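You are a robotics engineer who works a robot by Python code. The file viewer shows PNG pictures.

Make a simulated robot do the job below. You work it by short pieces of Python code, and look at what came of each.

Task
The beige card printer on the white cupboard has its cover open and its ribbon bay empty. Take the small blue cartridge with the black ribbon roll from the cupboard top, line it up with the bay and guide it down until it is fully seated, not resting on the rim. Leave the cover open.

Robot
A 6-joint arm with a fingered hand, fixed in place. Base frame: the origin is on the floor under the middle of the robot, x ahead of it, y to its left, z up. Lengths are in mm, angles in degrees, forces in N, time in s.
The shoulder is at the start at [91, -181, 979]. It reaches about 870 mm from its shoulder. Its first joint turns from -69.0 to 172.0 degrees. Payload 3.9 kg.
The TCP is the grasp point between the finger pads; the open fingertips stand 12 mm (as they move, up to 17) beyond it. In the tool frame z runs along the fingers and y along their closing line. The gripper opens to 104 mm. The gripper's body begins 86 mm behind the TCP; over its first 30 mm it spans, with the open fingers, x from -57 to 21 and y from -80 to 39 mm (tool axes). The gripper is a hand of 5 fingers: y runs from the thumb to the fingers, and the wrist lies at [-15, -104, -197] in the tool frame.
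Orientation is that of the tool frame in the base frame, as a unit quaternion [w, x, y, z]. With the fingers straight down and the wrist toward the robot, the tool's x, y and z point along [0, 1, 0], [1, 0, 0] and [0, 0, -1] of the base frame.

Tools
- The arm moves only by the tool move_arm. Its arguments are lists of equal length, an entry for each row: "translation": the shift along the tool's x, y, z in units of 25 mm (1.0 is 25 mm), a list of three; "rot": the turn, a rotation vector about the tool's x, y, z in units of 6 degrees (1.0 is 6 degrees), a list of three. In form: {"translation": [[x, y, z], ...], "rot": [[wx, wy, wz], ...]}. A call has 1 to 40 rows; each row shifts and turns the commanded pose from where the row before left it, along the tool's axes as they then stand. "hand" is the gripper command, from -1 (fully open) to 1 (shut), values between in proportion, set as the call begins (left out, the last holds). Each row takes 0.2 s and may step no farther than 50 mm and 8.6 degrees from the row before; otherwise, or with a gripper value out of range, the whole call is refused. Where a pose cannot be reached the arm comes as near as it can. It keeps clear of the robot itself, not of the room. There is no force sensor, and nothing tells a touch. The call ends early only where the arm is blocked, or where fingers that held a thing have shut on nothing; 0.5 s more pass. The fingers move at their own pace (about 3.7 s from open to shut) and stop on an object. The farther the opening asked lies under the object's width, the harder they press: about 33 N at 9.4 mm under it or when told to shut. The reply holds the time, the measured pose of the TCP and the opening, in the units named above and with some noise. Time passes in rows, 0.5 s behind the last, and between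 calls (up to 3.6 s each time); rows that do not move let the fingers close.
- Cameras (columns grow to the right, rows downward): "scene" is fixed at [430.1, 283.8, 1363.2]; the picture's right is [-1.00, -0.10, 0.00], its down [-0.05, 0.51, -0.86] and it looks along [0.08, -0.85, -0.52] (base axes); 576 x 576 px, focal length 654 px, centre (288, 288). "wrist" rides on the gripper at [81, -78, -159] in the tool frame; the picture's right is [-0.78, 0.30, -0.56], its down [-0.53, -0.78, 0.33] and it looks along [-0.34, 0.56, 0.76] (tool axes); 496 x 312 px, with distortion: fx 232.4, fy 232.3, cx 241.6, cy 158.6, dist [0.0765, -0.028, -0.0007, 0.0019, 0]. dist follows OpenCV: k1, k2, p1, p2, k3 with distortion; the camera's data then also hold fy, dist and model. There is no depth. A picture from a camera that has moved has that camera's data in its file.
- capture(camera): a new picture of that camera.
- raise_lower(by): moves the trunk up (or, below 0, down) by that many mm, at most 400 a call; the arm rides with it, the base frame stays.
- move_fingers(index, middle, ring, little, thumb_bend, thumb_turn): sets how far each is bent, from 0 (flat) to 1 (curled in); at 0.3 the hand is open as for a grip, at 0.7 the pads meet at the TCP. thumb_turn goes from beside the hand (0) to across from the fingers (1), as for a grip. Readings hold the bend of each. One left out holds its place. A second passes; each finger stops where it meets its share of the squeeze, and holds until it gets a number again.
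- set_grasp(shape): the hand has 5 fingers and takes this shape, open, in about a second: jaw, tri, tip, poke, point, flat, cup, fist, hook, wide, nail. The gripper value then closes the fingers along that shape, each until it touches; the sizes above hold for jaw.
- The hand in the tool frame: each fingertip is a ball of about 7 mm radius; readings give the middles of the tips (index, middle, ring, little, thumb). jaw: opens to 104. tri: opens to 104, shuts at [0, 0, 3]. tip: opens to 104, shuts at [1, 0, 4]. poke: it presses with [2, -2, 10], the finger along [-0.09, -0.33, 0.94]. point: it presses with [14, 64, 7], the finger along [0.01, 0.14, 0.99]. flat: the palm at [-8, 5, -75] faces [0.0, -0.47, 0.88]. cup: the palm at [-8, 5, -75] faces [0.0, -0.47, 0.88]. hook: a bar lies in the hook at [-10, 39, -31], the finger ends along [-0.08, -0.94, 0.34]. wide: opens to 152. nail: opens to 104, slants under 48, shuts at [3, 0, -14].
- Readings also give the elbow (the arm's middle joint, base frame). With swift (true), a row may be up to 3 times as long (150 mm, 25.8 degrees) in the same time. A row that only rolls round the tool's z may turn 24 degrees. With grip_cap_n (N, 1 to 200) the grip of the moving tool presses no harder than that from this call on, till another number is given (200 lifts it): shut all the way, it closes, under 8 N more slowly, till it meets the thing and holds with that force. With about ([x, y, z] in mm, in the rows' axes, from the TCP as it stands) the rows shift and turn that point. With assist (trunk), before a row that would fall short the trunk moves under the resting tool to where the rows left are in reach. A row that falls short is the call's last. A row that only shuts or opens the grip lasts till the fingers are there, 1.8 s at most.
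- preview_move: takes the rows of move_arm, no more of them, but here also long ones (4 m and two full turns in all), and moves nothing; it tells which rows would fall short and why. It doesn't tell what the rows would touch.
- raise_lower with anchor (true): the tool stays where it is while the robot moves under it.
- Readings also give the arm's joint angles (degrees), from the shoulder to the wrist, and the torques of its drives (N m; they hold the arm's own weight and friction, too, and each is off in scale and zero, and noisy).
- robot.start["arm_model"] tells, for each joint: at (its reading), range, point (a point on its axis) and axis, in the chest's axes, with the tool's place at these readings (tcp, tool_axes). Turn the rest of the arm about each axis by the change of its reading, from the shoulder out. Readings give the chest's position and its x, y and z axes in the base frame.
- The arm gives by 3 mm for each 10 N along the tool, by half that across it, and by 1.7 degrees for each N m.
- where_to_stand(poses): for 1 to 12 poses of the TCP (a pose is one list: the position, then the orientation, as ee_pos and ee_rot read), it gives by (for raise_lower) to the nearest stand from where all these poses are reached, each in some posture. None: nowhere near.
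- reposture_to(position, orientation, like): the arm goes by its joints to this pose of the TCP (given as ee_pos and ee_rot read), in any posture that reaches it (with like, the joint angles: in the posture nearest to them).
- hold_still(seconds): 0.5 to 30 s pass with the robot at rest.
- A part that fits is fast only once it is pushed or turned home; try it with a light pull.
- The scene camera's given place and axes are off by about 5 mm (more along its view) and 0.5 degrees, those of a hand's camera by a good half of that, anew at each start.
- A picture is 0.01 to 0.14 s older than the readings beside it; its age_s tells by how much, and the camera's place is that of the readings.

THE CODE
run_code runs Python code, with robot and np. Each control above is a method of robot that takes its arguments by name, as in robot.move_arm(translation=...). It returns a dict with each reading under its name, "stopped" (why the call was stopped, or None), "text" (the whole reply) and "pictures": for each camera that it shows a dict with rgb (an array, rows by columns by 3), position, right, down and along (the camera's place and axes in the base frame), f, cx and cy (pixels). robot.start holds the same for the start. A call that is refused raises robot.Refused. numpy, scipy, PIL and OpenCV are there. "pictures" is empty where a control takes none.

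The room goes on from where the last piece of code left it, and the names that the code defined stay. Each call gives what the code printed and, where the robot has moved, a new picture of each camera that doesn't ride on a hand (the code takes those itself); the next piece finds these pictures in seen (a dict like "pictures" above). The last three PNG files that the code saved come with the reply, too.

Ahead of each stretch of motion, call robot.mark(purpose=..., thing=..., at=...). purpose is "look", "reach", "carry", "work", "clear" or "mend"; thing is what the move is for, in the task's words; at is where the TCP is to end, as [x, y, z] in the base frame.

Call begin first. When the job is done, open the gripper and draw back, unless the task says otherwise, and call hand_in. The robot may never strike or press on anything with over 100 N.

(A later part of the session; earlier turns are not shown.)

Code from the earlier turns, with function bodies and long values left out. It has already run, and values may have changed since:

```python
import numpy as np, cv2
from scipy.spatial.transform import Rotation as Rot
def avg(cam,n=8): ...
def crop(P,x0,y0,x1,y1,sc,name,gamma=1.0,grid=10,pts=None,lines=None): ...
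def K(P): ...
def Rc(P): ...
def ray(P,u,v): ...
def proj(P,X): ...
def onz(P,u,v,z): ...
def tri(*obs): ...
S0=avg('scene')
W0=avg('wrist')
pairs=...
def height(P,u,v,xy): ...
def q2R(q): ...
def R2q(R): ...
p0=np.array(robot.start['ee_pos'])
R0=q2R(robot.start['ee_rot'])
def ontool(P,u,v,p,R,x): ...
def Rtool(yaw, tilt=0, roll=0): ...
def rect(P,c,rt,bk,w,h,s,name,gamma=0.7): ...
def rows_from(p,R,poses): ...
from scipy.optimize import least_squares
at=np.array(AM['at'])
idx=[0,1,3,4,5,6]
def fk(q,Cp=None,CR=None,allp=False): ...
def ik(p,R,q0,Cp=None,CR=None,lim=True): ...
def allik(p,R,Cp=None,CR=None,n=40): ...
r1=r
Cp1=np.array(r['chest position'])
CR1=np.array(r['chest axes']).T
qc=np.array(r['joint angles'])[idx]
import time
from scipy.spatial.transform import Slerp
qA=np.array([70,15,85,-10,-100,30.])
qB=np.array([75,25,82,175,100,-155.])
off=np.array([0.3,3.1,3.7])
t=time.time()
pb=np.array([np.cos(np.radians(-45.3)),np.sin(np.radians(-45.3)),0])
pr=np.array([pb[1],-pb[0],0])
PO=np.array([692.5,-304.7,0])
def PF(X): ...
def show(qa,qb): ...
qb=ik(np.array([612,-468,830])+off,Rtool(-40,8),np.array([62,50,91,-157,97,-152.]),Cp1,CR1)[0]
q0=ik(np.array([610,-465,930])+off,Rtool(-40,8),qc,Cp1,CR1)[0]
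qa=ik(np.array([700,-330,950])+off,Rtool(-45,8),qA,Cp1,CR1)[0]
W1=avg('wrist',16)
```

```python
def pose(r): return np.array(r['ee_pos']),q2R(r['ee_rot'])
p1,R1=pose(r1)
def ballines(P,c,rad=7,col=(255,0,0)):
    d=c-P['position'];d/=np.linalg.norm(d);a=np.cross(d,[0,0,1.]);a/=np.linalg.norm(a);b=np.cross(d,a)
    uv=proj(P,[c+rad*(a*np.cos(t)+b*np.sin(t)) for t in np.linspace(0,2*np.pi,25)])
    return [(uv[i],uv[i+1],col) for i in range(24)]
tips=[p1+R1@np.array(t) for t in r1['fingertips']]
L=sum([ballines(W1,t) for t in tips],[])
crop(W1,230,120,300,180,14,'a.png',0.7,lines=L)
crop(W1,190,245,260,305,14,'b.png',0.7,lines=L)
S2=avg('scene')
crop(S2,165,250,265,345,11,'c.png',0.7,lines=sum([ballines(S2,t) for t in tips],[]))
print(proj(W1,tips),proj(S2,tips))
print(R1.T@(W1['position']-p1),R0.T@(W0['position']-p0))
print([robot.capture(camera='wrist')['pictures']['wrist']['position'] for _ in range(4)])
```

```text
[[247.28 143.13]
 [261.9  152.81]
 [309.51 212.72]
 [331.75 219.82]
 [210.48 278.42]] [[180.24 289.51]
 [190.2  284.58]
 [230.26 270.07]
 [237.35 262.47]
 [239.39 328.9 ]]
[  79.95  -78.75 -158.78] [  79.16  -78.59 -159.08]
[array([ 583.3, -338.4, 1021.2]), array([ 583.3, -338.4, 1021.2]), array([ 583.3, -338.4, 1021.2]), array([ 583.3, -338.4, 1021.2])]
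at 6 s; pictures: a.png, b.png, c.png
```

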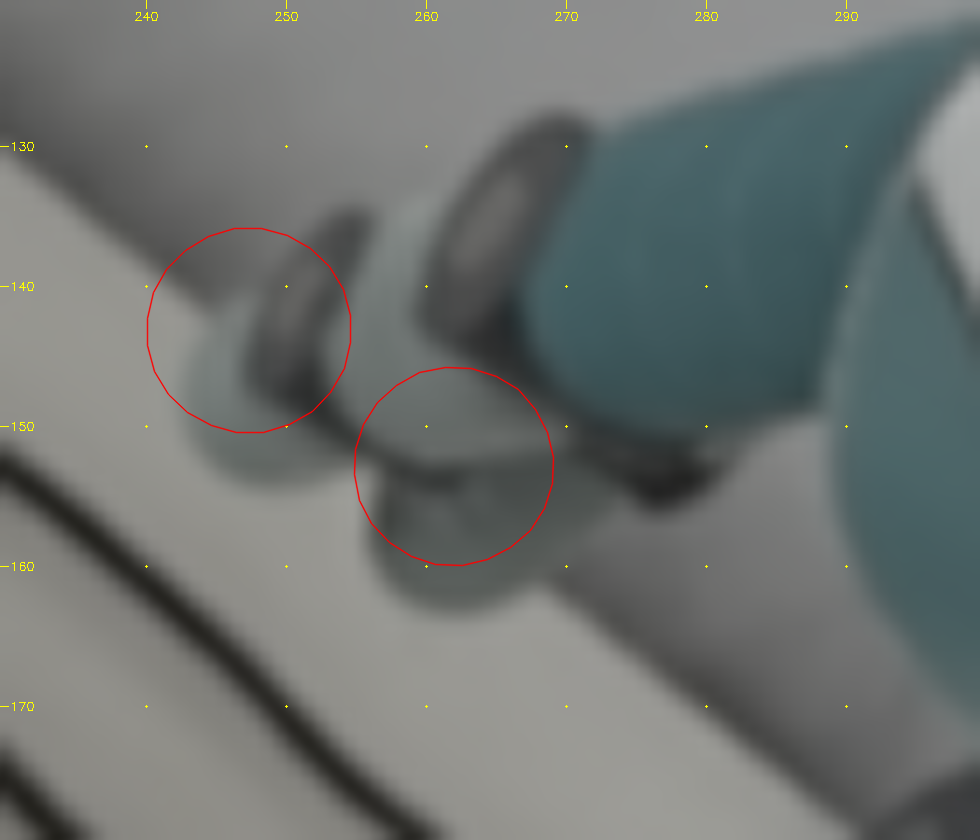

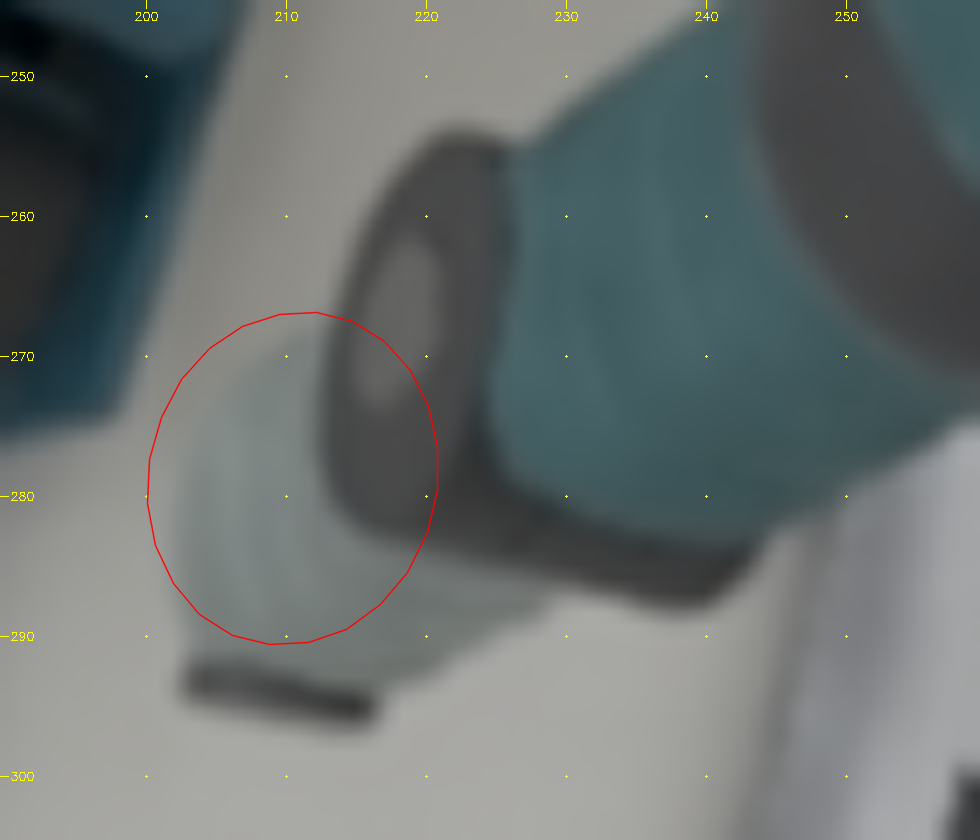

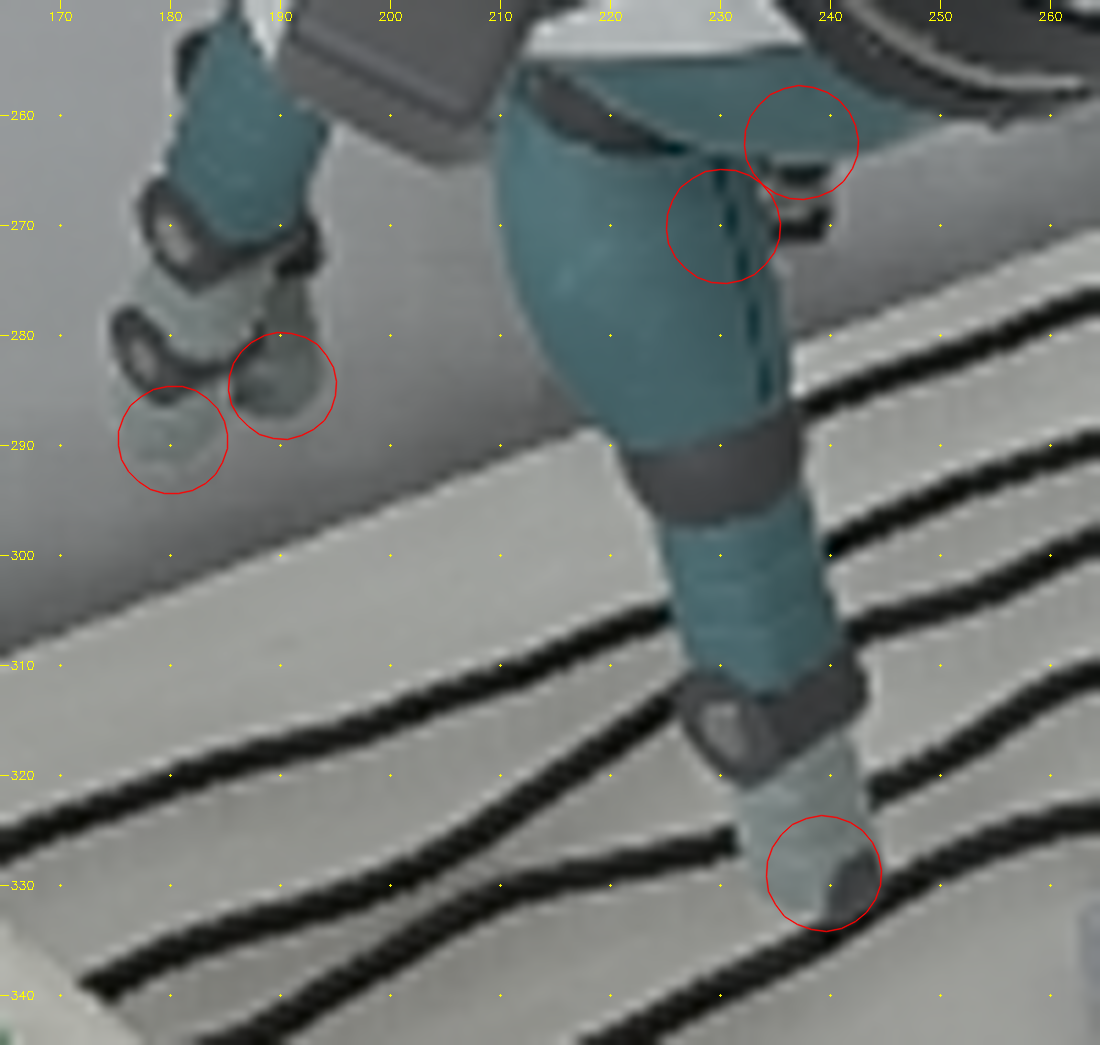

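```python
views={'S':S0,'W0':W0,'W1':W1}
obs={k:{'S':a,'W0':b} for k,(a,b) in pairs.items() if k in('btn','red','green','covL','covR','cartLb','cartRb','pad1','pad2','pad3','pad4','led','sw')}
obs['busy']={'S':(128.6,321.4),'W0':(261.6,82)}
for k,v in {'btn':(86,161.6),'red':(171.6,84.4),'green':(132.5,121.1),'busy':(154.1,100.8),'led':(269.4,279.4),'pad1':(258.2,299),'sw':(294.4,281.4),'cartLb':(126.6,254.5),'cartRb':(184.3,277)}.items(): obs[k]['W1']=v
obs['cartRbt']={'S':(216.3,348.9),'W1':(213.8,218.8)}
obs['cartRft']={'S':(245,367.9),'W1':(196.8,274.3)}
obs['cartLft']={'S':(207.2,390),'W1':(135.3,250)}
obs['V']={'S':(220.7,360),'W1':(194.7,236.5)}
known=[('W1',tips[0],(249.0,147.6)),('W1',tips[1],(262.6,156.6)),('W1',tips[4],(212,281.5)),('S',tips[0],(179.2,288.3)),('S',tips[1],(189.2,283.3)),('S',tips[4],(238.3,327.9)),('S',p0+R0@np.array(robot.start['fingertips'][0]),(457.2,200.8))]
def adj(P,d):
    Q=dict(P);R=Rc(P);Q['position']=P['position']+R.T@d[:3]
    R2=cv2.Rodrigues(np.radians(d[3:6]))[0]@R;Q['right'],Q['down'],Q['along']=R2;return Q
def BA():
    global cal,PTS,CV
    names=list(obs);wv=[v for v in views if v!='S']
    X0=np.array([tri(*[(views[v],*uv) for v,uv in obs[n].items()])[0] for n in names])
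    def cams(x):
        C={'S':adj(views['S'],x[:6])}
        for i,v in enumerate(wv): C[v]=adj(views[v],x[6:12]+x[12+6*i:18+6*i])
        return C
    n0=12+6*len(wv)
    sig=np.r_[[4,4,7,.4,.4,.4],[2.5,2.5,3.5,.25,.25,.25],np.tile([.4,.4,.4,.08,.08,.08],len(wv))]
    def f(x):
        C=cams(x);X=x[n0:].reshape(-1,3);res=[x[:n0]/sig]
        for n,Xi in zip(names,X):
            for v,uv in obs[n].items(): res.append((proj(C[v],Xi)[0]-uv)/0.4)
        for v,Xi,uv in known: res.append((proj(C[v],Xi)[0]-uv)/0.7)
        return np.concatenate(res)
    s=least_squares(f,np.r_[np.zeros(n0),X0.ravel()],loss='soft_l1')
    cal=s.x[:12];CV=cams(s.x);PTS=dict(zip(names,s.x[n0:].reshape(-1,3)))
    print('cal',cal,'cost',s.cost)
    for n in names: print(n,PTS[n],PF(PTS[n]),[tuple((proj(CV[v],PTS[n])[0]-uv).round(1).tolist()) for v,uv in obs[n].items()])
    print([(proj(CV[v],X)[0]-uv).round(1).tolist() for v,X,uv in known])
BA()
```

```text
cal [ 3.79  2.2   0.53 -0.06  0.15  0.3  -0.37 -2.94 -3.43 -0.25  0.1  -0.14] cost 10.361892678540775
btn [ 655.71 -363.58  873.29] [ 67.56  15.97 873.29] [(-0.1, 0.1), (0.2, -0.4), (0.0, 0.1)]
red [ 730.23 -438.27  870.84] [ 67.14 121.48 870.84] [(0.0, 0.0), (-0.0, -0.0), (0.0, -0.0)]
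green [ 688.47 -396.46  870.25] [ 67.41  62.38 870.25] [(0.2, 0.1), (0.1, 0.0), (-0.0, -0.1)]
covL [ 788.85 -333.48  973.15] [-48.24  88.23 973.15] [(0.1, 0.2), (0.4, -0.1)]
covR [ 726.55 -392.38  974.87] [ 37.47  86.27 974.87] [(-0.1, -0.2), (-0.8, 0.2)]
cartLb [ 608.98 -412.54  731.18] [135.22  17.9  731.18] [(0.2, -0.1), (-0.3, 0.1), (-0.1, -0.2)]
cartRb [ 563.78 -468.83  730.69] [206.94  26.13 730.69] [(0.1, 0.0), (-0.2, -0.1), (0.0, -0.1)]
pad1 [ 505.4  -547.31  751.55] [303.64  40.84 751.55] [(-0.2, -0.0), (-0.1, 0.1), (0.0, 0.1)]
pad2 [ 445.95 -604.61  753.01] [386.2   39.75 753.01] [(0.1, 0.1), (0.3, -0.1)]
pad3 [ 369.25 -527.65  753.28] [386.59 -68.9  753.28] [(-0.1, -0.1), (-0.2, 0.1)]
pad4 [ 428.54 -470.05  751.68] [303.93 -68.14 751.68] [(-0.0, -0.0), (-0.0, 0.0)]
led [ 518.07 -575.03  752.81] [314.13  69.46 752.81] [(-0.0, -0.1), (0.1, 0.1), (-0.1, 0.0)]
sw [ 499.71 -616.19  756.71] [356.14  85.8  756.71] [(0.1, 0.0), (0.1, -0.1), (-0.0, -0.0)]
busy [ 709.57 -417.42  870.38] [ 67.16  92.13 870.38] [(0.1, 0.1), (0.1, 0.0), (-0.0, -0.0)]
cartRbt [ 615.   -509.38  764.74] [199.06  90.97 764.74] [(-0.4, 0.0), (0.2, 0.2)]
cartRft [ 563.45 -467.56  764.94] [206.29  24.98 764.94] [(-0.0, 0.0), (0.0, 0.0)]
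cartLft [ 607.65 -411.53  765.98] [135.46  16.25 765.98] [(0.3, -0.0), (-0.1, -0.1)]
V [ 601.06 -472.89  772.3 ] [183.3   55.23 772.3 ] [(-0.5, 0.1), (0.2, 0.2)]
[[-1.1, -0.2], [-0.2, 0.2], [0.3, 0.1], [0.0, -0.3], [0.1, -0.1], [-0.3, -0.3], [0.3, 0.1]]
at 6 s; pictures: none, as the robot has not moved
```

```python
def frame(yaw):
    a=np.radians(yaw);b=np.array([np.cos(a),np.sin(a),0]);return np.array([[b[1],-b[0],0],b,[0,0,1.]]).T
def boxl(lo,hi):
    import itertools
    V=list(itertools.product(*zip(lo,hi)))
    return [(np.array(a,float),np.array(b,float)) for a,b in itertools.combinations(V,2) if sum(x!=y for x,y in zip(a,b))==1]
def cyl(x0,x1,y,z,r):
    t=np.linspace(0,2*np.pi,25);L=[]
    for x in(x0,x1):
        P=[np.array([x,y+r*np.cos(a),z+r*np.sin(a)]) for a in t];L+=list(zip(P[:-1],P[1:]))
    return L
def cartmodel(w=37,d=33.5,h=34.5,bt=41.5,bb=31.5,bw=6):
    return boxl([-w,-d,0],[-w+3,d,h])+boxl([w-3,-d,0],[w,d,h])+boxl([-w+3,-bw,bb],[w-3,bw,bt])+cyl(-32,32,-17,17,14)+cyl(-32,32,17,17,8)
def pl(P,L,c,R,col=(255,0,0)):
    out=[]
    for a,b in L:
        n=max(1,int(np.linalg.norm(a-b)/10));X=np.array([c+R@(a+(b-a)*t) for t in np.linspace(0,1,n+1)]);uv=proj(P,X)
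        out+=[(uv[i],uv[i+1],col) for i in range(n)]
    return out
d=PTS['cartRbt']-PTS['cartRft'];print(np.degrees(np.arctan2(d[1],d[0])),np.linalg.norm(d))
d=PTS['cartRb']-PTS['cartLb']+PTS['cartRft']-PTS['cartLft'];print(np.degrees(np.arctan2(d[1],d[0]))+90,np.linalg.norm(d)/2)
cc=(PTS['cartRbt']+PTS['cartLft'])/2;cc[2]=730.7;cyaw=-38.7;print(cc)
crop(W1,120,185,220,285,11,'a.png',0.55,lines=pl(CV['W1'],cartmodel(),cc,frame(cyaw)))
crop(S0,180,340,255,415,14,'b.png',0.55,lines=pl(CV['S'],cartmodel(),cc,frame(cyaw)))
FP=frame(-45);pr,pb=FP[:,0],FP[:,1]
for z in (870,864,862):
  print(z,[PF(onz(CV['S'],*p,z)) for p in[(79.5,400.5),(82,404),(148,371),(151,373.5),(53,367),(114.5,342)]])
print({k:PF(v) for k,v in PTS.items()})
```

```text
-39.04650102897936 66.38514463030795
-38.51701599165963 71.78152742184024
[ 611.33 -460.46  730.7 ]
870 [array([-50.32, -17.08, 870.  ]), array([-50.64, -24.45, 870.  ]), array([ 35.94, -18.31, 870.  ]), array([ 36.37, -24.81, 870.  ]), array([-49.46,  60.89, 870.  ]), array([ 31.81,  61.4 , 870.  ])]
864 [array([-48.15,  -9.9 , 864.  ]), array([-48.47, -17.36, 864.  ]), array([ 39.16, -11.14, 864.  ]), array([ 39.6 , -17.73, 864.  ]), array([-47.28,  69.02, 864.  ]), array([ 34.98,  69.53, 864.  ])]
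862 [array([-47.42,  -7.51, 862.  ]), array([-47.75, -15.  , 862.  ]), array([ 40.24,  -8.75, 862.  ]), array([ 40.68, -15.37, 862.  ]), array([-46.55,  71.73, 862.  ]), array([ 36.04,  72.25, 862.  ])]
{'btn': array([ 67.64,  15.62, 873.29]), 'red': array([ 67.77, 121.13, 870.84]), 'green': array([ 67.73,  62.03, 870.25]), 'covL': array([-47.78,  88.48, 973.15]), 'covR': array([ 37.92,  86.07, 974.87]), 'cartLb': array([135.31,  17.19, 731.18]), 'cartRb': array([207.07,  25.04, 730.69]), 'pad1': array([303.85,  39.25, 751.55]), 'pad2': array([386.4 ,  37.73, 753.01]), 'pad3': array([386.23, -70.92, 753.28]), 'pad4': array([303.57, -69.73, 751.68]), 'led': array([314.49,  67.82, 752.81]), 'sw': array([356.58,  83.94, 756.71]), 'busy': array([ 67.64,  91.78, 870.38]), 'cartRbt': array([199.53,  89.93, 764.74]), 'cartRft': array([206.41,  23.9 , 764.94]), 'cartLft': array([135.54,  15.54, 765.98]), 'V': array([183.59,  54.27, 772.3 ])}
at 6 s; pictures: a.png, b.png
```

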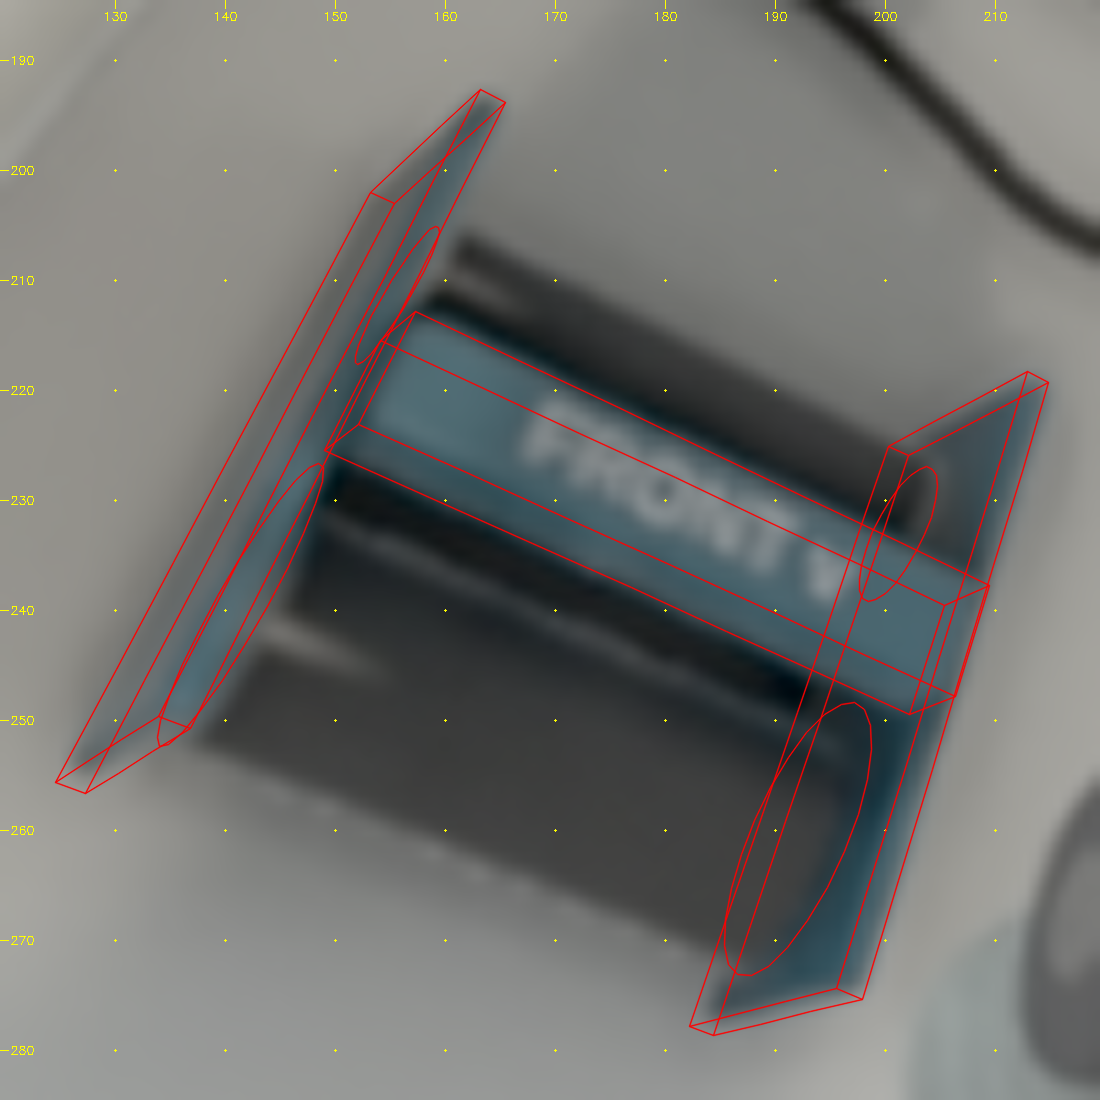

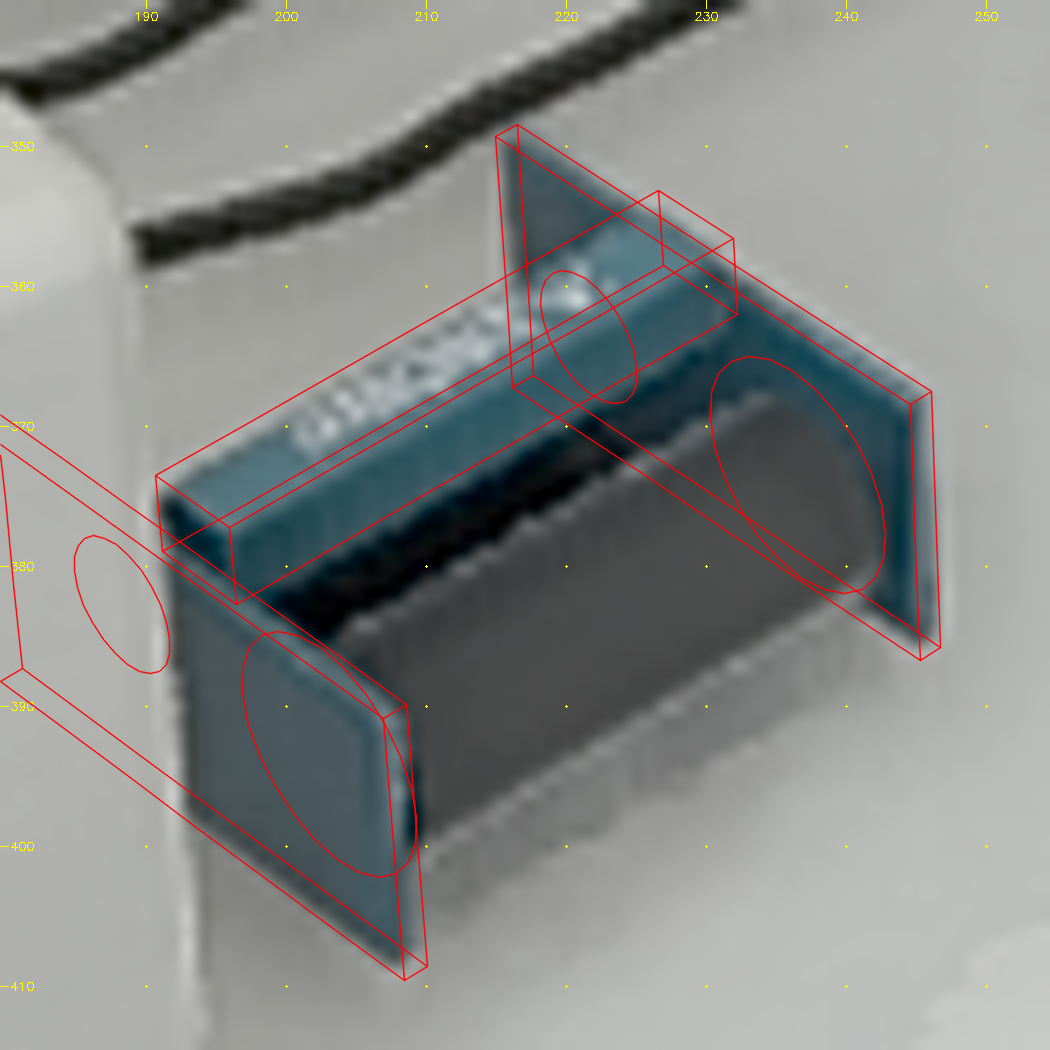

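```python
def cartmodel(w=37,d=33,h=34,bt=40,bb=30,bw=6):
    return boxl([-w,-d,0],[-w+3,d,h])+boxl([w-3,-d,0],[w,d,h])+boxl([-w+3,-bw,bb],[w-3,bw,bt])+cyl(-30,30,-18,15,12)+cyl(-30,30,18,15,8)
def PW(r,b,z): return PO+pr*r+pb*b+np.array([0,0,z])
for tilt in(8,12,15):
  for p,yaw in(([611,-460,835],-38.7),([611,-460,770],-38.7),([611,-460,930],-38.7),(PW(80,40,935),-42),(PW(-4,28,930),-45),(PW(-4,28,866),-45)):
    q,e=ik(np.array(p)+off,Rtool(yaw,tilt),qA,Cp1,CR1);P=[PF(x) for x in fk(q,Cp1,CR1,True)[2]]
    seg=np.array([P[2]+(P[4]-P[2])*t for t in np.linspace(0,1,30)])
    print(tilt,np.round(p),q.round(),'elb',P[2].round(),'j5',P[4].round(),'edge dist',np.hypot(seg[:,1]+157,seg[:,2]-731).min().round())
print('edge',PF(onz(CV['S'],150,574,731)),PF(onz(CV['S'],575,297,731)))
def baymodel(l=-48,r=39.5,f=-10.5,b=69.5,z0=828,z1=864): return boxl([l,f,z0],[r,b,z1])
crop(S0,20,300,180,430,8,'a.png',0.7,lines=pl(CV['S'],baymodel(),PO,FP))
crop(W1,0,0,220,200,5,'b.png',0.7,lines=pl(CV['W1'],baymodel(),PO,FP))
crop(W0,200,20,290,100,12,'c.png',0.7,lines=pl(CV['W0'],baymodel(),PO,FP))
```

```text
8 [ 611 -460  835] [  59.   30.  101.    4. -104.   29.] elb [ 304. -245.  781.] j5 [ 194.  -78. 1019.] edge dist 101.0
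8 [ 611 -460  770] [ 50.  30. 102.   4. -96.  33.] elb [ 330. -269.  750.] j5 [194. -78. 954.] edge dist 95.0
8 [ 611 -460  930] [  75.   27.   96.   -0. -113.   21.] elb [ 256. -217.  843.] j5 [ 194.  -78. 1114.] edge dist 127.0
8 [ 664. -390.  935.] [  82.   11.   84.  -19. -108.   21.] elb [ 165. -250.  862.] j5 [  99.  -92. 1119.] edge dist 161.0
8 [ 715. -322.  930.] [  87.    0.   70.  -30. -102.   28.] elb [ 111. -283.  886.] j5 [   9. -105. 1114.] edge dist 200.0
8 [ 715. -322.  866.] [ 78.   0.  74. -30. -98.  31.] elb [ 124. -296.  838.] j5 [   9. -105. 1050.] edge dist 175.0
12 [ 611 -460  835] [  56.   30.  104.    2. -101.   30.] elb [ 312. -252.  771.] j5 [ 196.  -90. 1010.] edge dist 101.0
12 [ 611 -460  770] [ 47.  30. 104.   1. -92.  34.] elb [ 338. -278.  741.] j5 [196. -90. 945.] edge dist 96.0
12 [ 611 -460  930] [  73.   27.   99.   -1. -110.   22.] elb [ 262. -221.  831.] j5 [ 196.  -90. 1105.] edge dist 119.0
12 [ 664. -390.  935.] [  80.   10.   88.  -21. -106.   21.] elb [ 166. -255.  849.] j5 [ 100. -104. 1110.] edge dist 154.0
12 [ 715. -322.  930.] [ 84.  -1.  73. -33. -99.  28.] elb [ 110. -290.  872.] j5 [   9. -117. 1105.] edge dist 194.0
12 [ 715. -322.  866.] [ 76.  -1.  77. -33. -95.  31.] elb [ 124. -304.  826.] j5 [   9. -117. 1041.] edge dist 174.0
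15 [ 611 -460  835] [ 54.  30. 106.   0. -98.  31.] elb [ 318. -257.  764.] j5 [ 197.  -99. 1002.] edge dist 102.0
15 [ 611 -460  770] [ 45.  30. 105.  -1. -89.  35.] elb [ 343. -284.  735.] j5 [197. -99. 937.] edge dist 97.0
15 [ 611 -460  930] [  70.   28.  102.   -2. -108.   22.] elb [ 268. -225.  822.] j5 [ 197.  -99. 1097.] edge dist 114.0
15 [ 664. -390.  935.] [  78.   10.   90.  -23. -103.   20.] elb [ 167. -260.  839.] j5 [ 101. -113. 1102.] edge dist 149.0
15 [ 715. -322.  930.] [ 83.  -1.  76. -35. -97.  28.] elb [ 110. -296.  862.] j5 [   9. -126. 1097.] edge dist 191.0
15 [ 715. -322.  866.] [ 74.  -2.  79. -35. -92.  30.] elb [ 124. -311.  817.] j5 [   9. -126. 1033.] edge dist 173.0
edge [ -59.92 -166.18  731.  ] [ 823.43 -151.08  731.  ]
at 6 s; pictures: a.png, b.png, c.png
```

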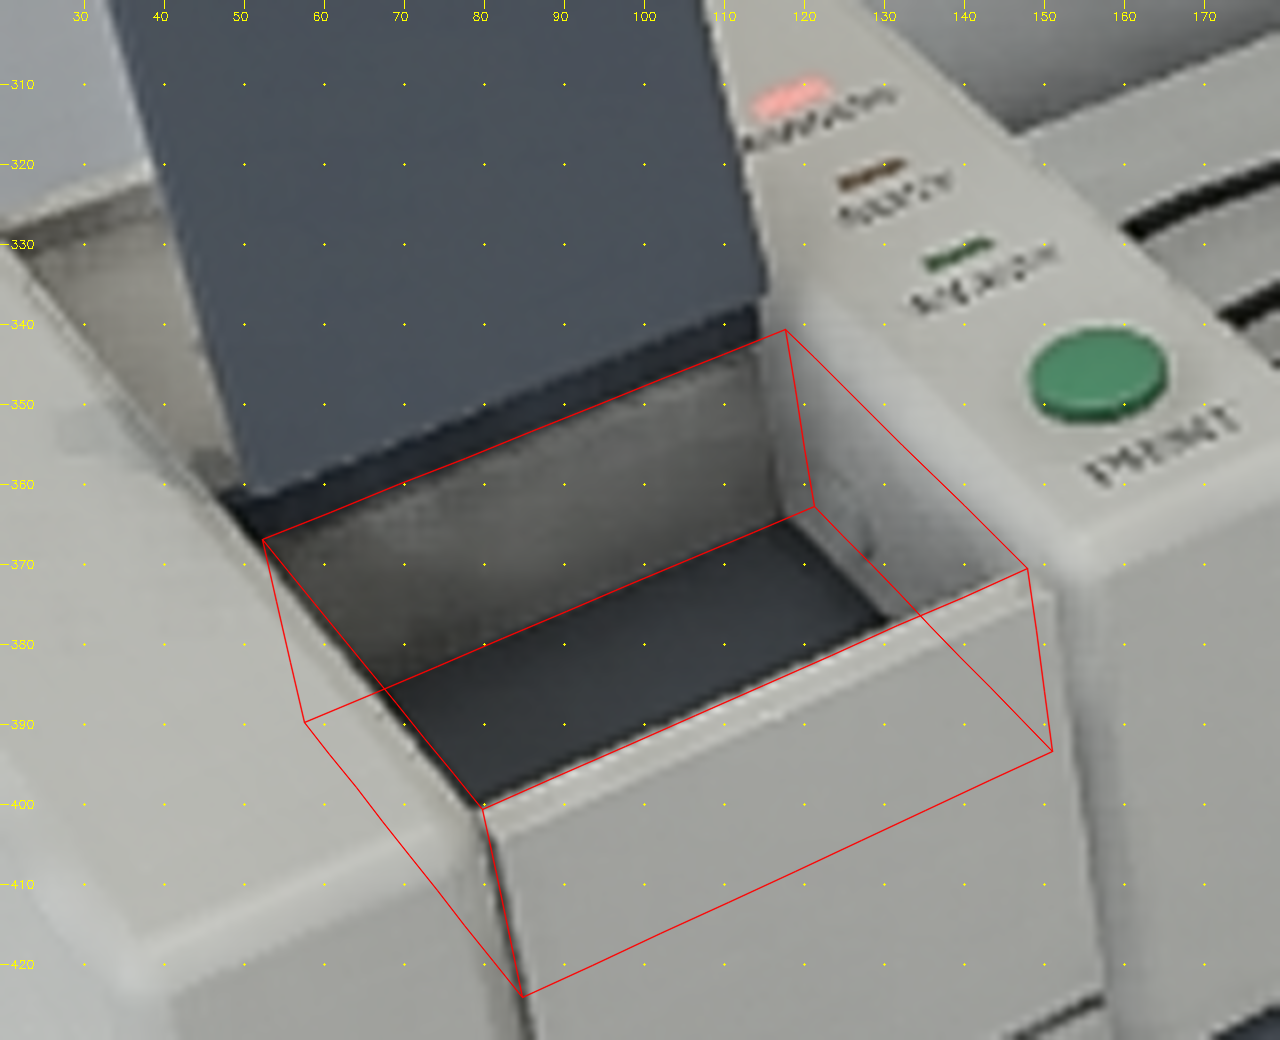

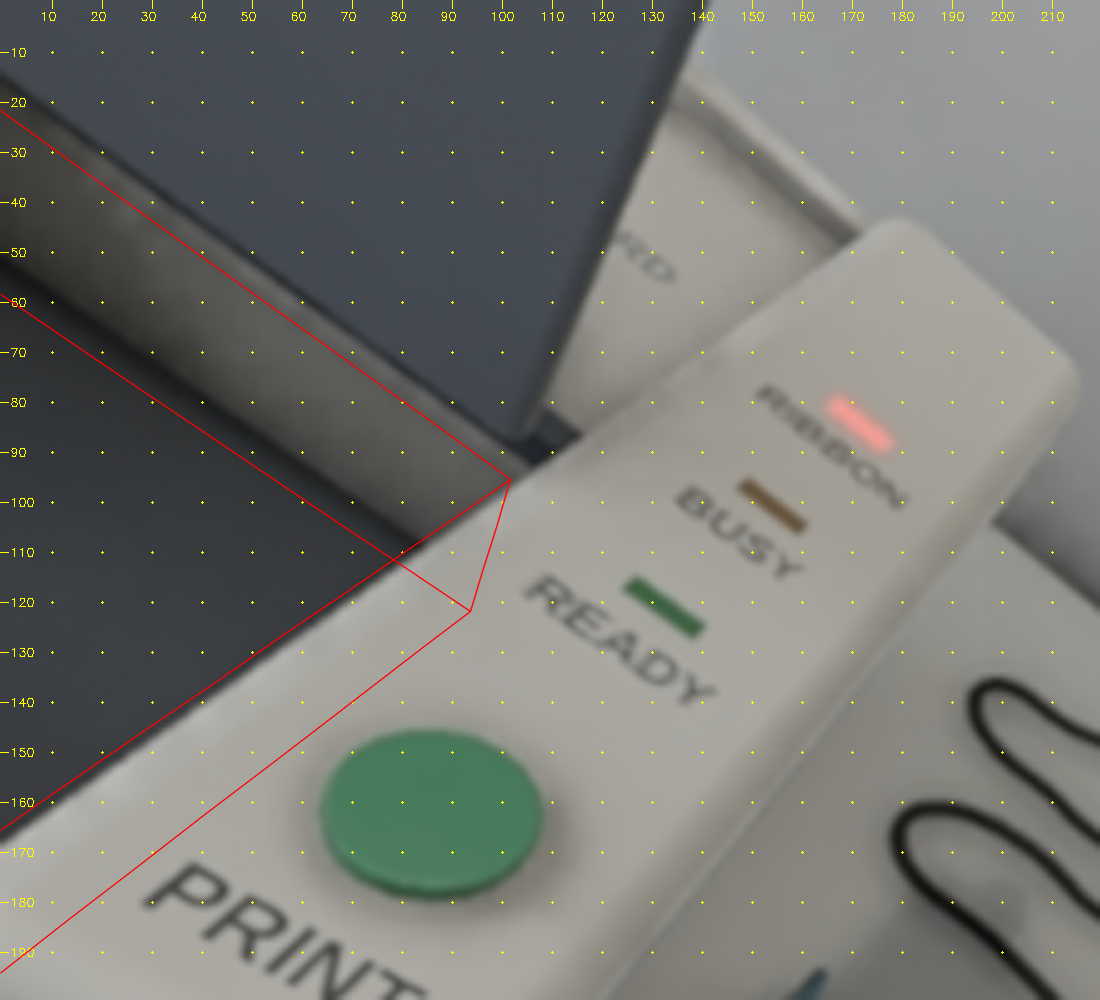

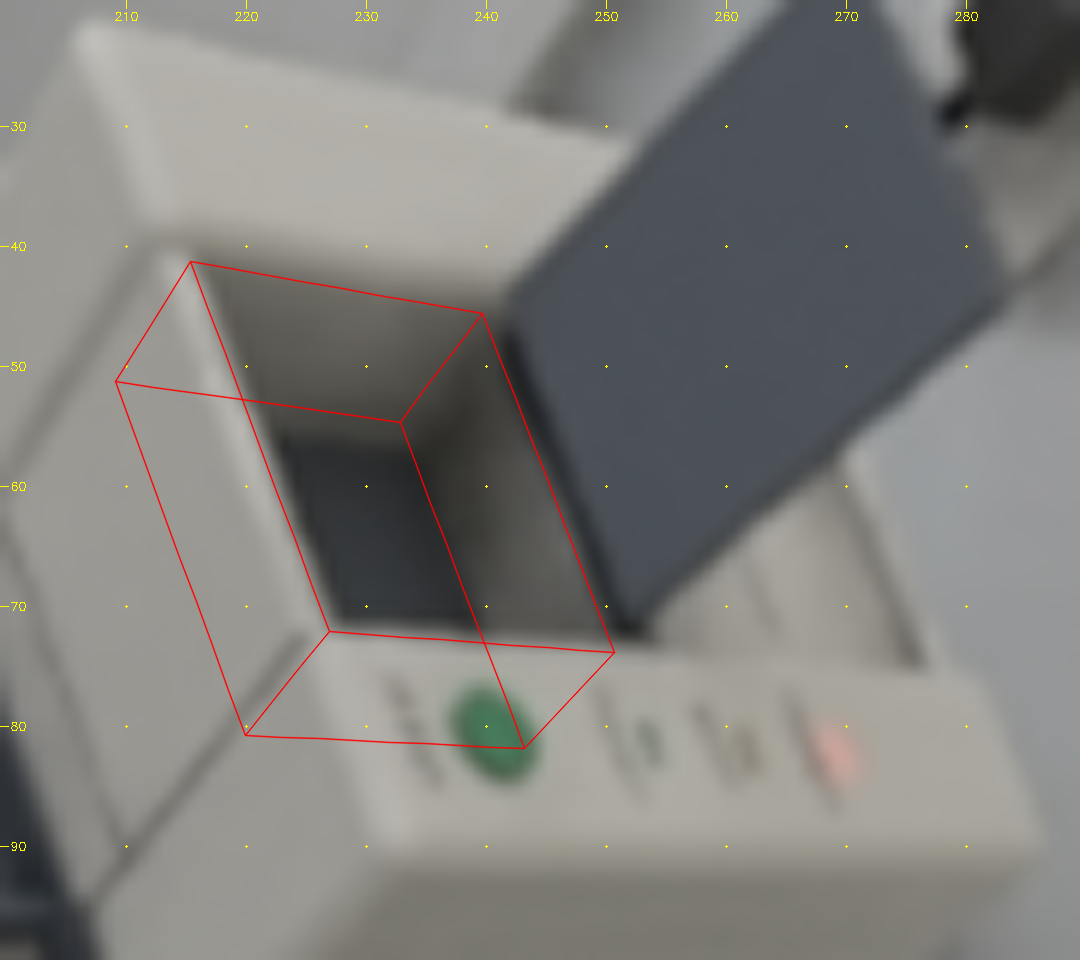

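```python
tgt=np.array([607,-457,835.]);Rt=Rtool(-38.7,14)
qa=ik(tgt+off,Rt,qA,Cp1,CR1)[0];print(qa)
robot.mark(purpose='reach',thing='small blue cartridge',at=[610,-459,771])
r=robot.reposture_to(position=tgt.tolist(),orientation=R2q(Rt),like=np.insert(qa,2,0).tolist());print(r['text'])
r2=r;W2=avg('wrist',12)
crop(W2,0,0,496,312,3,'w.png',0.7,grid=20)
```

```text
[ 54.1   30.19 106.7    0.88 -99.61  30.99]
time: 7.1
ee_pos: [607.3, -456.6, 834.1]
ee_rot: [0.109, 0.895, 0.43, 0.054]
grip_width: 102.2
shape: tri
bend: [0.31, 0.3, 0.95, 0.96, 0.3, 0.97]
fingertips: [[9.5, 57.9, 2.9], [-9.0, 59.0, 3.1], [-24.7, -7.8, -54.5], [-36.7, -7.9, -62.1], [-0.5, -59.2, 2.3]]
joint angles: [-8.2, 126.1, 0.0, 115.0, 43.6, -49.2, 111.5]
joint torques: [11.85, 10.78, 0.09, -3.46, -0.91, -0.38, 0.03]
elbow: [204.3, -451.3, 1139.0]
trunk travel left (down, up): [-107.0, 350.0]
chest position: [57.5, -3.8, 990.3]
chest axes: [[0.9492, 0.0011, -0.3147], [0.0, 1.0, 0.0035], [0.3147, -0.0033, 0.9492]]
at 7 s; pictures: scene, w.png
```

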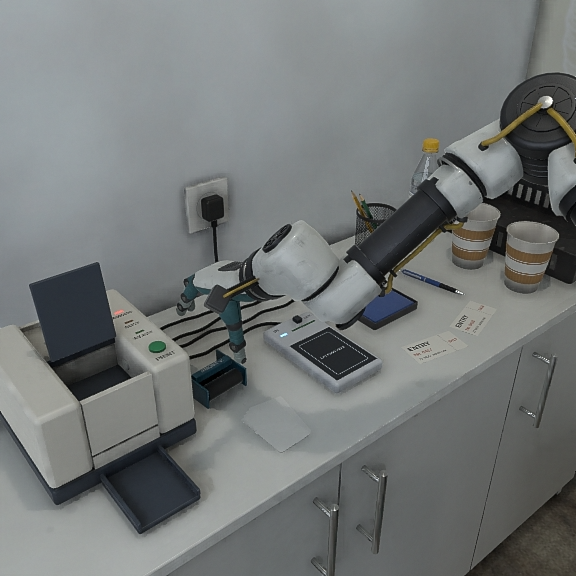

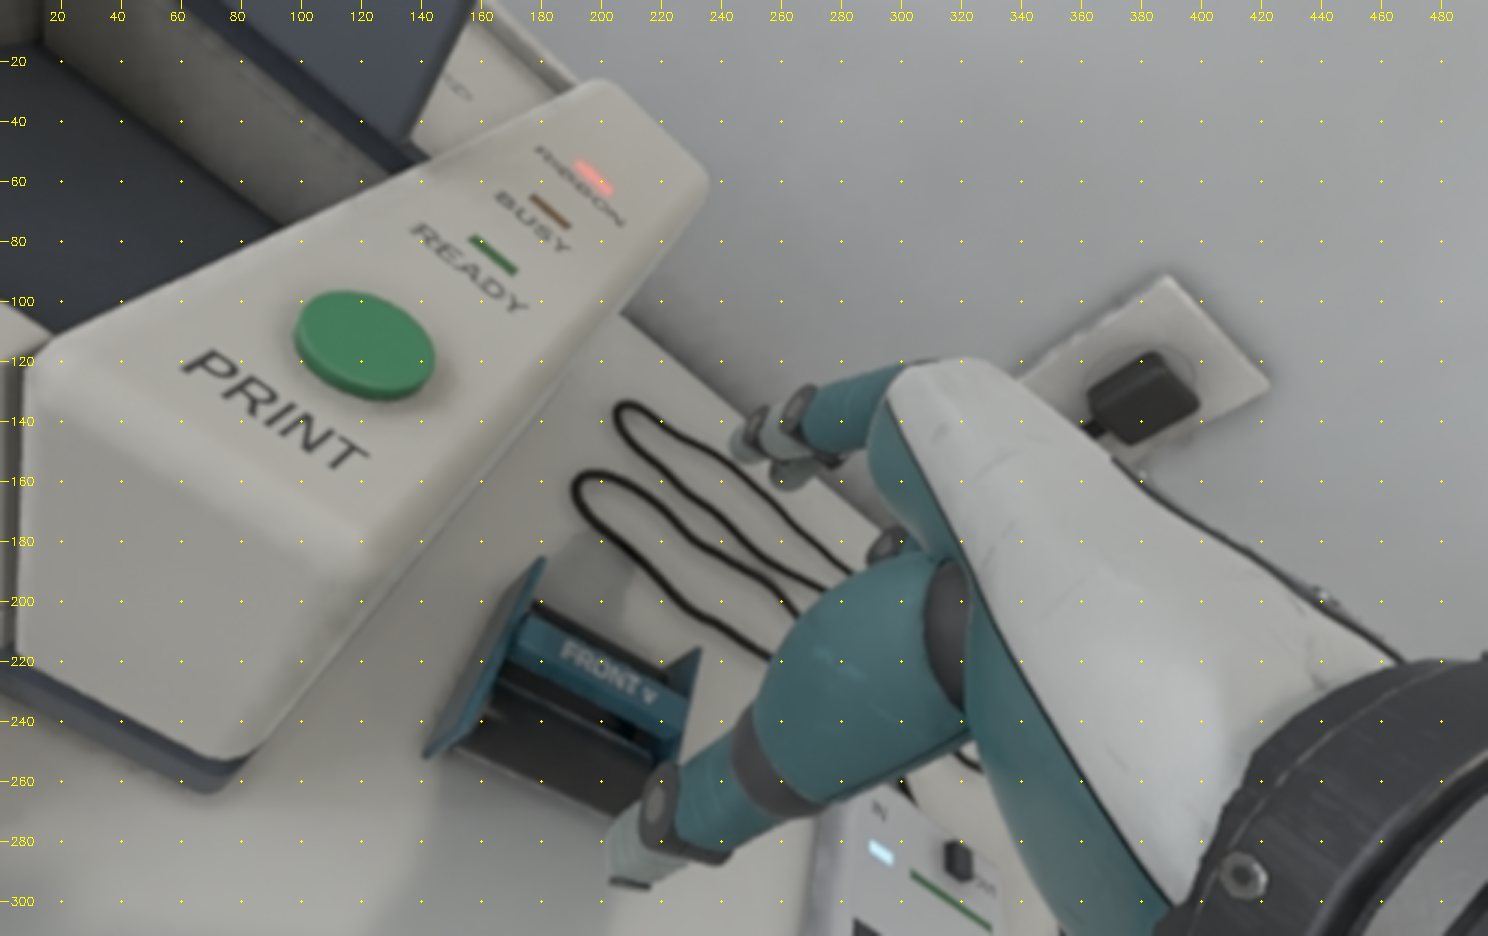

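```python
p2,R2=pose(r2);qc=np.array(r2['joint angles'])[idx]
off2=fk(qc,Cp1,CR1)[0]-p2;print(off2)
def jac(q):
    p,R=fk(q,Cp1,CR1);J=[]
    for i in range(6):
        d=np.zeros(6);d[i]=.01;a,b=fk(q+d,Cp1,CR1);J.append(np.r_[(a-p)/300,cv2.Rodrigues(b@R.T)[0].ravel()]/np.radians(.01))
    return np.array(J).T
print([round(np.linalg.det(jac(qc*(1-s)+qa*s)),2) for s in np.linspace(0,1,11)])
for n in(4,8,16,30):
    ps=[]
    for s in np.linspace(0,1,n+1)[1:]:
        p,R=fk(qc*(1-s)+qa*s,Cp1,CR1);ps.append((p-off2,R))
    ps+=[([611,-460,770],Rtool(-38.7,12)),([611,-460,915],Rtool(-38.7,12)),(PW(80,40,930),Rtool(-42,12)),(PW(-4,28,930),Rtool(-45,12)),(PW(-4,28,862),Rtool(-45,12))]
    print(n,robot.preview_move(**rows_from(p2,R2,ps))['text'].split('\n')[0])
qU2=np.array([-11,138,83,-85,35,-113.]);qB2=np.array([62,50,91,-157,97,-152.])
for p in([607,-457,835],[600,-440,840],[585,-425,840]):
  for yaw,roll in((-38.7,0),(-38.7,-10),(-38.7,-20),(-55,-10),(-55,-20)):
    R=Rtool(yaw,14,roll);f=lambda q:ik(np.array(p)+off2,R,q,Cp1,CR1,lim=False)[0].round()
    print(p,yaw,roll,'A',f(qA),'U+',f(qc)[1],'U-',f(qU2)[1],'B',f(qB2)[3],robot.preview_move(**rows_from(p2,R2,[(p,R)]))['text'].split('\n')[0][:200])
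```

```text
[-0.16  2.88  3.2 ]
[np.float64(0.54), np.float64(0.48), np.float64(0.4), np.float64(0.29), np.float64(0.16), np.float64(0.01), np.float64(-0.14), np.float64(-0.3), np.float64(-0.46), np.float64(-0.61), np.float64(-0.74)]
4 would fall short: row 7, 8, 9 (row 7: joint 2 at its end (1 is at the shoulder); short by 44.0 mm and 2.0 degrees; another posture of the arm reaches the last pose; with assist the robot looks for a place from which the rows are in reach)
8 would fall short: row 11, 12, 13 (row 11: joint 2 at its end (1 is at the shoulder); short by 45.0 mm and 2.0 degrees; another posture of the arm reaches the last pose; with assist the robot looks for a place from which the rows are in reach)
16 would fall short: row 19, 20, 21 (row 19: joint 2 at its end (1 is at the shoulder); short by 44.0 mm and 2.0 degrees; another posture of the arm reaches the last pose; with assist the robot looks for a place from which the rows are in reach)
30 would fall short: row 33, 34, 35 (row 33: joint 2 at its end (1 is at the shoulder); short by 39.0 mm and 2.0 degrees; another posture of the arm reaches the last pose; with assist the robot looks for a place from which the rows are in reach)
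[607, -457, 835] -38.7 0 A [  54.   30.  107.    1. -100.   31.] U+ 126.0 U- 140.0 B -155.0 every row is in reach
[607, -457, 835] -38.7 -10 A [  58.   22.  101.  -14. -101.   20.] U+ 136.0 U- 148.0 B -170.0 every row is in reach
[607, -457, 835] -38.7 -20 A [ 60.  17.  95. -28. -99.  13.] U+ 146.0 U- 155.0 B -186.0 every row is in reach
[607, -457, 835] -55 -10 A [  63.   16.   92.  -31. -103.   28.] U+ 149.0 U- 154.0 B -191.0 every row is in reach
[607, -457, 835] -55 -20 A [  66.   12.   84.  -41. -102.   23.] U+ 157.0 U- 159.0 B -207.0 would fall short: row 1 (row 1: joint 2 at its end (1 is at the shoulder); short by 1.0 mm and 11.0 degrees; another posture of the arm reaches the last pose; with assist the robot looks for a place f
[600, -440, 840] -38.7 0 A [  54.   28.  109.   -2. -103.   30.] U+ 127.0 U- 142.0 B -156.0 every row is in reach
[600, -440, 840] -38.7 -10 A [  58.   20.  104.  -17. -103.   19.] U+ 138.0 U- 150.0 B -171.0 every row is in reach
[600, -440, 840] -38.7 -20 A [  60.   14.   98.  -30. -101.   11.] U+ 148.0 U- 157.0 B -187.0 every row is in reach
[600, -440, 840] -55 -10 A [  63.   14.   94.  -34. -105.   27.] U+ 151.0 U- 156.0 B -193.0 would fall short: row 1 (row 1: joint 2 at its end (1 is at the shoulder); short by 4.0 mm and 4.0 degrees; another posture of the arm reaches the last pose; with assist the robot looks for a place fr
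[600, -440, 840] -55 -20 A [  65.   10.   86.  -44. -104.   22.] U+ 160.0 U- 161.0 B -209.0 would fall short: row 1 (row 1: joint 2 at its end (1 is at the shoulder); short by 8.0 mm and 12.0 degrees; another posture of the arm reaches the last pose; with assist the robot looks for a place f
[585, -425, 840] -38.7 0 A [  53.   26.  114.   -3. -106.   30.] U+ 126.0 U- 143.0 B -155.0 every row is in reach
[585, -425, 840] -38.7 -10 A [  57.   18.  108.  -19. -106.   18.] U+ 138.0 U- 151.0 B -171.0 every row is in reach
[585, -425, 840] -38.7 -20 A [  59.   12.  102.  -33. -103.   10.] U+ 149.0 U- 158.0 B -188.0 every row is in reach
[585, -425, 840] -55 -10 A [  61.   12.   98.  -36. -107.   25.] U+ 152.0 U- 158.0 B -193.0 would fall short: row 1 (row 1: joint 2 at its end (1 is at the shoulder); short by 8.0 mm and 4.0 degrees; another posture of the arm reaches the last pose; with assist the robot looks for a place fr
[585, -425, 840] -55 -20 A [  64.    9.   91.  -46. -106.   20.] U+ 161.0 U- 162.0 B -211.0 would fall short: row 1 (row 1: joint 2 at its end (1 is at the shoulder); short by 17.0 mm and 12.0 degrees; another posture of the arm reaches the last pose; with assist the robot looks for a place
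at 7 s; pictures: scene
```

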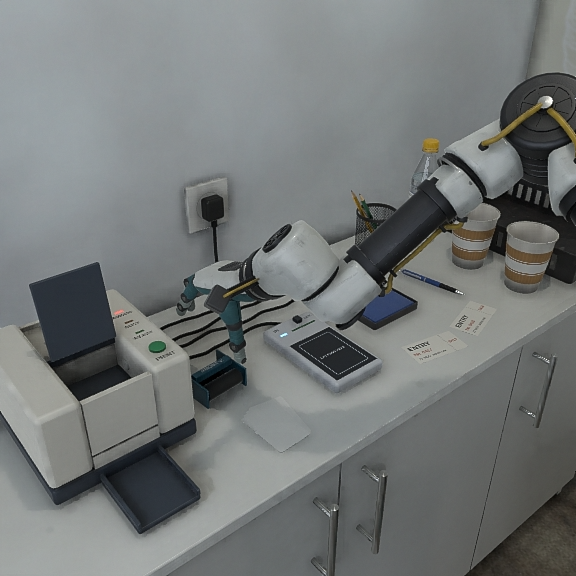

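```python
def dev(qa,qb):
    P=np.array([fk(qa*(1-s)+qb*s,Cp1,CR1)[0] for s in np.linspace(0,1,41)]);a,b=P[0],P[-1]
    t=np.clip((P-a)@(b-a)/max(1e-6,(b-a)@(b-a)),0,1)
    return np.linalg.norm(P-a-t[:,None]*(b-a),axis=1).max().round(),(min(a[2],b[2])-P[:,2].min()).round()
for p in([607,-457,840],[610,-440,850],[600,-420,860]):
  for yaw,tilt,roll in((-55,14,-15),(-50,14,-20),(-65,14,-5),(-70,14,0),(-38.7,14,-28),(-55,25,-15)):
    R=Rtool(yaw,tilt,roll);f=lambda q:ik(np.array(p)+off2,R,q,Cp1,CR1,lim=False)[0]
    print(p,PF(p).round(),yaw,tilt,roll,'A',f(qA).round(),'U+',f(qc)[1].round(),'U-',f(qU2)[1].round(),'B',f(qB2)[3].round(),dev(qc,f(qA)))
show(qc,ik(np.array([607,-457,840])+off2,Rtool(-55,14,-15),qA,Cp1,CR1)[0])
```

```text
[607, -457, 840] [168.  47. 840.] -55 14 -15 A [  65.   14.   88.  -36. -103.   25.] U+ 154.0 U- 157.0 B -199.0 (np.float64(217.0), np.float64(9.0))
[607, -457, 840] [168.  47. 840.] -50 14 -20 A [  65.   13.   88.  -38. -101.   19.] U+ 154.0 U- 158.0 B -201.0 (np.float64(217.0), np.float64(10.0))
[607, -457, 840] [168.  47. 840.] -65 14 -5 A [  65.   15.   89.  -34. -105.   37.] U+ 152.0 U- 155.0 B -196.0 (np.float64(214.0), np.float64(7.0))
[607, -457, 840] [168.  47. 840.] -70 14 0 A [  64.   16.   90.  -34. -106.   43.] U+ 151.0 U- 155.0 B -195.0 (np.float64(210.0), np.float64(5.0))
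[607, -457, 840] [168.  47. 840.] -38.7 14 -28 A [ 62.  13.  91. -37. -97.   8.] U+ 153.0 U- 159.0 B -199.0 (np.float64(202.0), np.float64(9.0))
[607, -457, 840] [168.  47. 840.] -55 25 -15 A [ 59.  12.  92. -44. -94.  28.] U+ 153.0 U- 162.0 B -207.0 (np.float64(191.0), np.float64(5.0))
[610, -440, 850] [154.  37. 850.] -55 14 -15 A [  67.   11.   87.  -39. -104.   24.] U+ 158.0 U- 159.0 B -203.0 (np.float64(219.0), np.float64(5.0))
[610, -440, 850] [154.  37. 850.] -50 14 -20 A [  66.   11.   87.  -41. -102.   18.] U+ 158.0 U- 160.0 B -204.0 (np.float64(218.0), np.float64(6.0))
[610, -440, 850] [154.  37. 850.] -65 14 -5 A [  67.   12.   89.  -37. -106.   35.] U+ 156.0 U- 158.0 B -200.0 (np.float64(216.0), np.float64(2.0))
[610, -440, 850] [154.  37. 850.] -70 14 0 A [  66.   13.   90.  -37. -107.   41.] U+ 155.0 U- 157.0 B -199.0 (np.float64(212.0), np.float64(1.0))
[610, -440, 850] [154.  37. 850.] -38.7 14 -28 A [ 64.  10.  90. -40. -98.   7.] U+ 156.0 U- 162.0 B -202.0 (np.float64(204.0), np.float64(5.0))
[610, -440, 850] [154.  37. 850.] -55 25 -15 A [ 61.   9.  92. -47. -95.  27.] U+ 157.0 U- 164.0 B -211.0 (np.float64(192.0), np.float64(1.0))
[600, -420, 860] [147.  16. 860.] -55 14 -15 A [  67.    9.   90.  -43. -106.   22.] U+ 161.0 U- 162.0 B -206.0 (np.float64(210.0), np.float64(0.0))
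[600, -420, 860] [147.  16. 860.] -50 14 -20 A [  67.    8.   90.  -44. -104.   16.] U+ 161.0 U- 163.0 B -208.0 (np.float64(209.0), np.float64(0.0))
[600, -420, 860] [147.  16. 860.] -65 14 -5 A [  67.   10.   92.  -41. -108.   33.] U+ 159.0 U- 160.0 B -203.0 (np.float64(207.0), np.float64(0.0))
[600, -420, 860] [147.  16. 860.] -70 14 0 A [  66.   10.   93.  -40. -109.   39.] U+ 158.0 U- 159.0 B -202.0 (np.float64(203.0), np.float64(0.0))
[600, -420, 860] [147.  16. 860.] -38.7 14 -28 A [  64.    7.   93.  -44. -100.    5.] U+ 160.0 U- 164.0 B -206.0 (np.float64(194.0), np.float64(0.0))
[600, -420, 860] [147.  16. 860.] -55 25 -15 A [ 61.   6.  95. -51. -96.  24.] U+ 161.0 U- 167.0 B -214.0 (np.float64(183.0), np.float64(0.0))
0.0 tcp [168.  47. 834.] z [-0.03  0.24 -0.97] cam [100. -76. 969.] elb [ 444. -240. 1140.] wr [192. -59. 969.]
0.1 tcp [210.  86. 876.] z [-0.03  0.38 -0.92] cam [140. -53. 993.] elb [ 496. -245. 1101.] wr [233. -38. 994.]
0.2 tcp [257. 115. 903.] z [-0.    0.49 -0.87] cam [ 178.  -33. 1003.] elb [ 531. -250. 1049.] wr [ 272.  -24. 1006.]
0.3 tcp [301. 134. 914.] z [ 0.05  0.56 -0.83] cam [ 210.  -15. 1001.] elb [ 548. -254.  991.] wr [ 304.  -14. 1005.]
0.4 tcp [336. 143. 909.] z [ 0.11  0.58 -0.8 ] cam [230.   1. 988.] elb [ 544. -256.  930.] wr [324.  -7. 994.]
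0.5 tcp [355. 145. 892.] z [ 0.18  0.57 -0.8 ] cam [235.  13. 970.] elb [ 521. -255.  873.] wr [328.  -4. 977.]
0.6 tcp [354. 141. 868.] z [ 0.23  0.52 -0.82] cam [224.  21. 950.] elb [ 480. -253.  825.] wr [316.  -3. 959.]
0.7 tcp [332. 129. 844.] z [ 0.26  0.45 -0.86] cam [196.  22. 933.] elb [ 423. -251.  789.] wr [286.  -5. 945.]
0.8 tcp [291. 111. 828.] z [ 0.28  0.36 -0.89] cam [151.  15. 925.] elb [ 357. -253.  769.] wr [241. -13. 941.]
0.9 tcp [234.  84. 826.] z [ 0.29  0.27 -0.92] cam [ 95.  -4. 930.] elb [ 285. -259.  767.] wr [185. -29. 949.]
1.0 tcp [169.  47. 839.] z [ 0.3   0.19 -0.94] cam [ 32. -38. 949.] elb [ 213. -273.  781.] wr [123. -55. 973.]
at 7 s; pictures: none, as the robot has not moved
```

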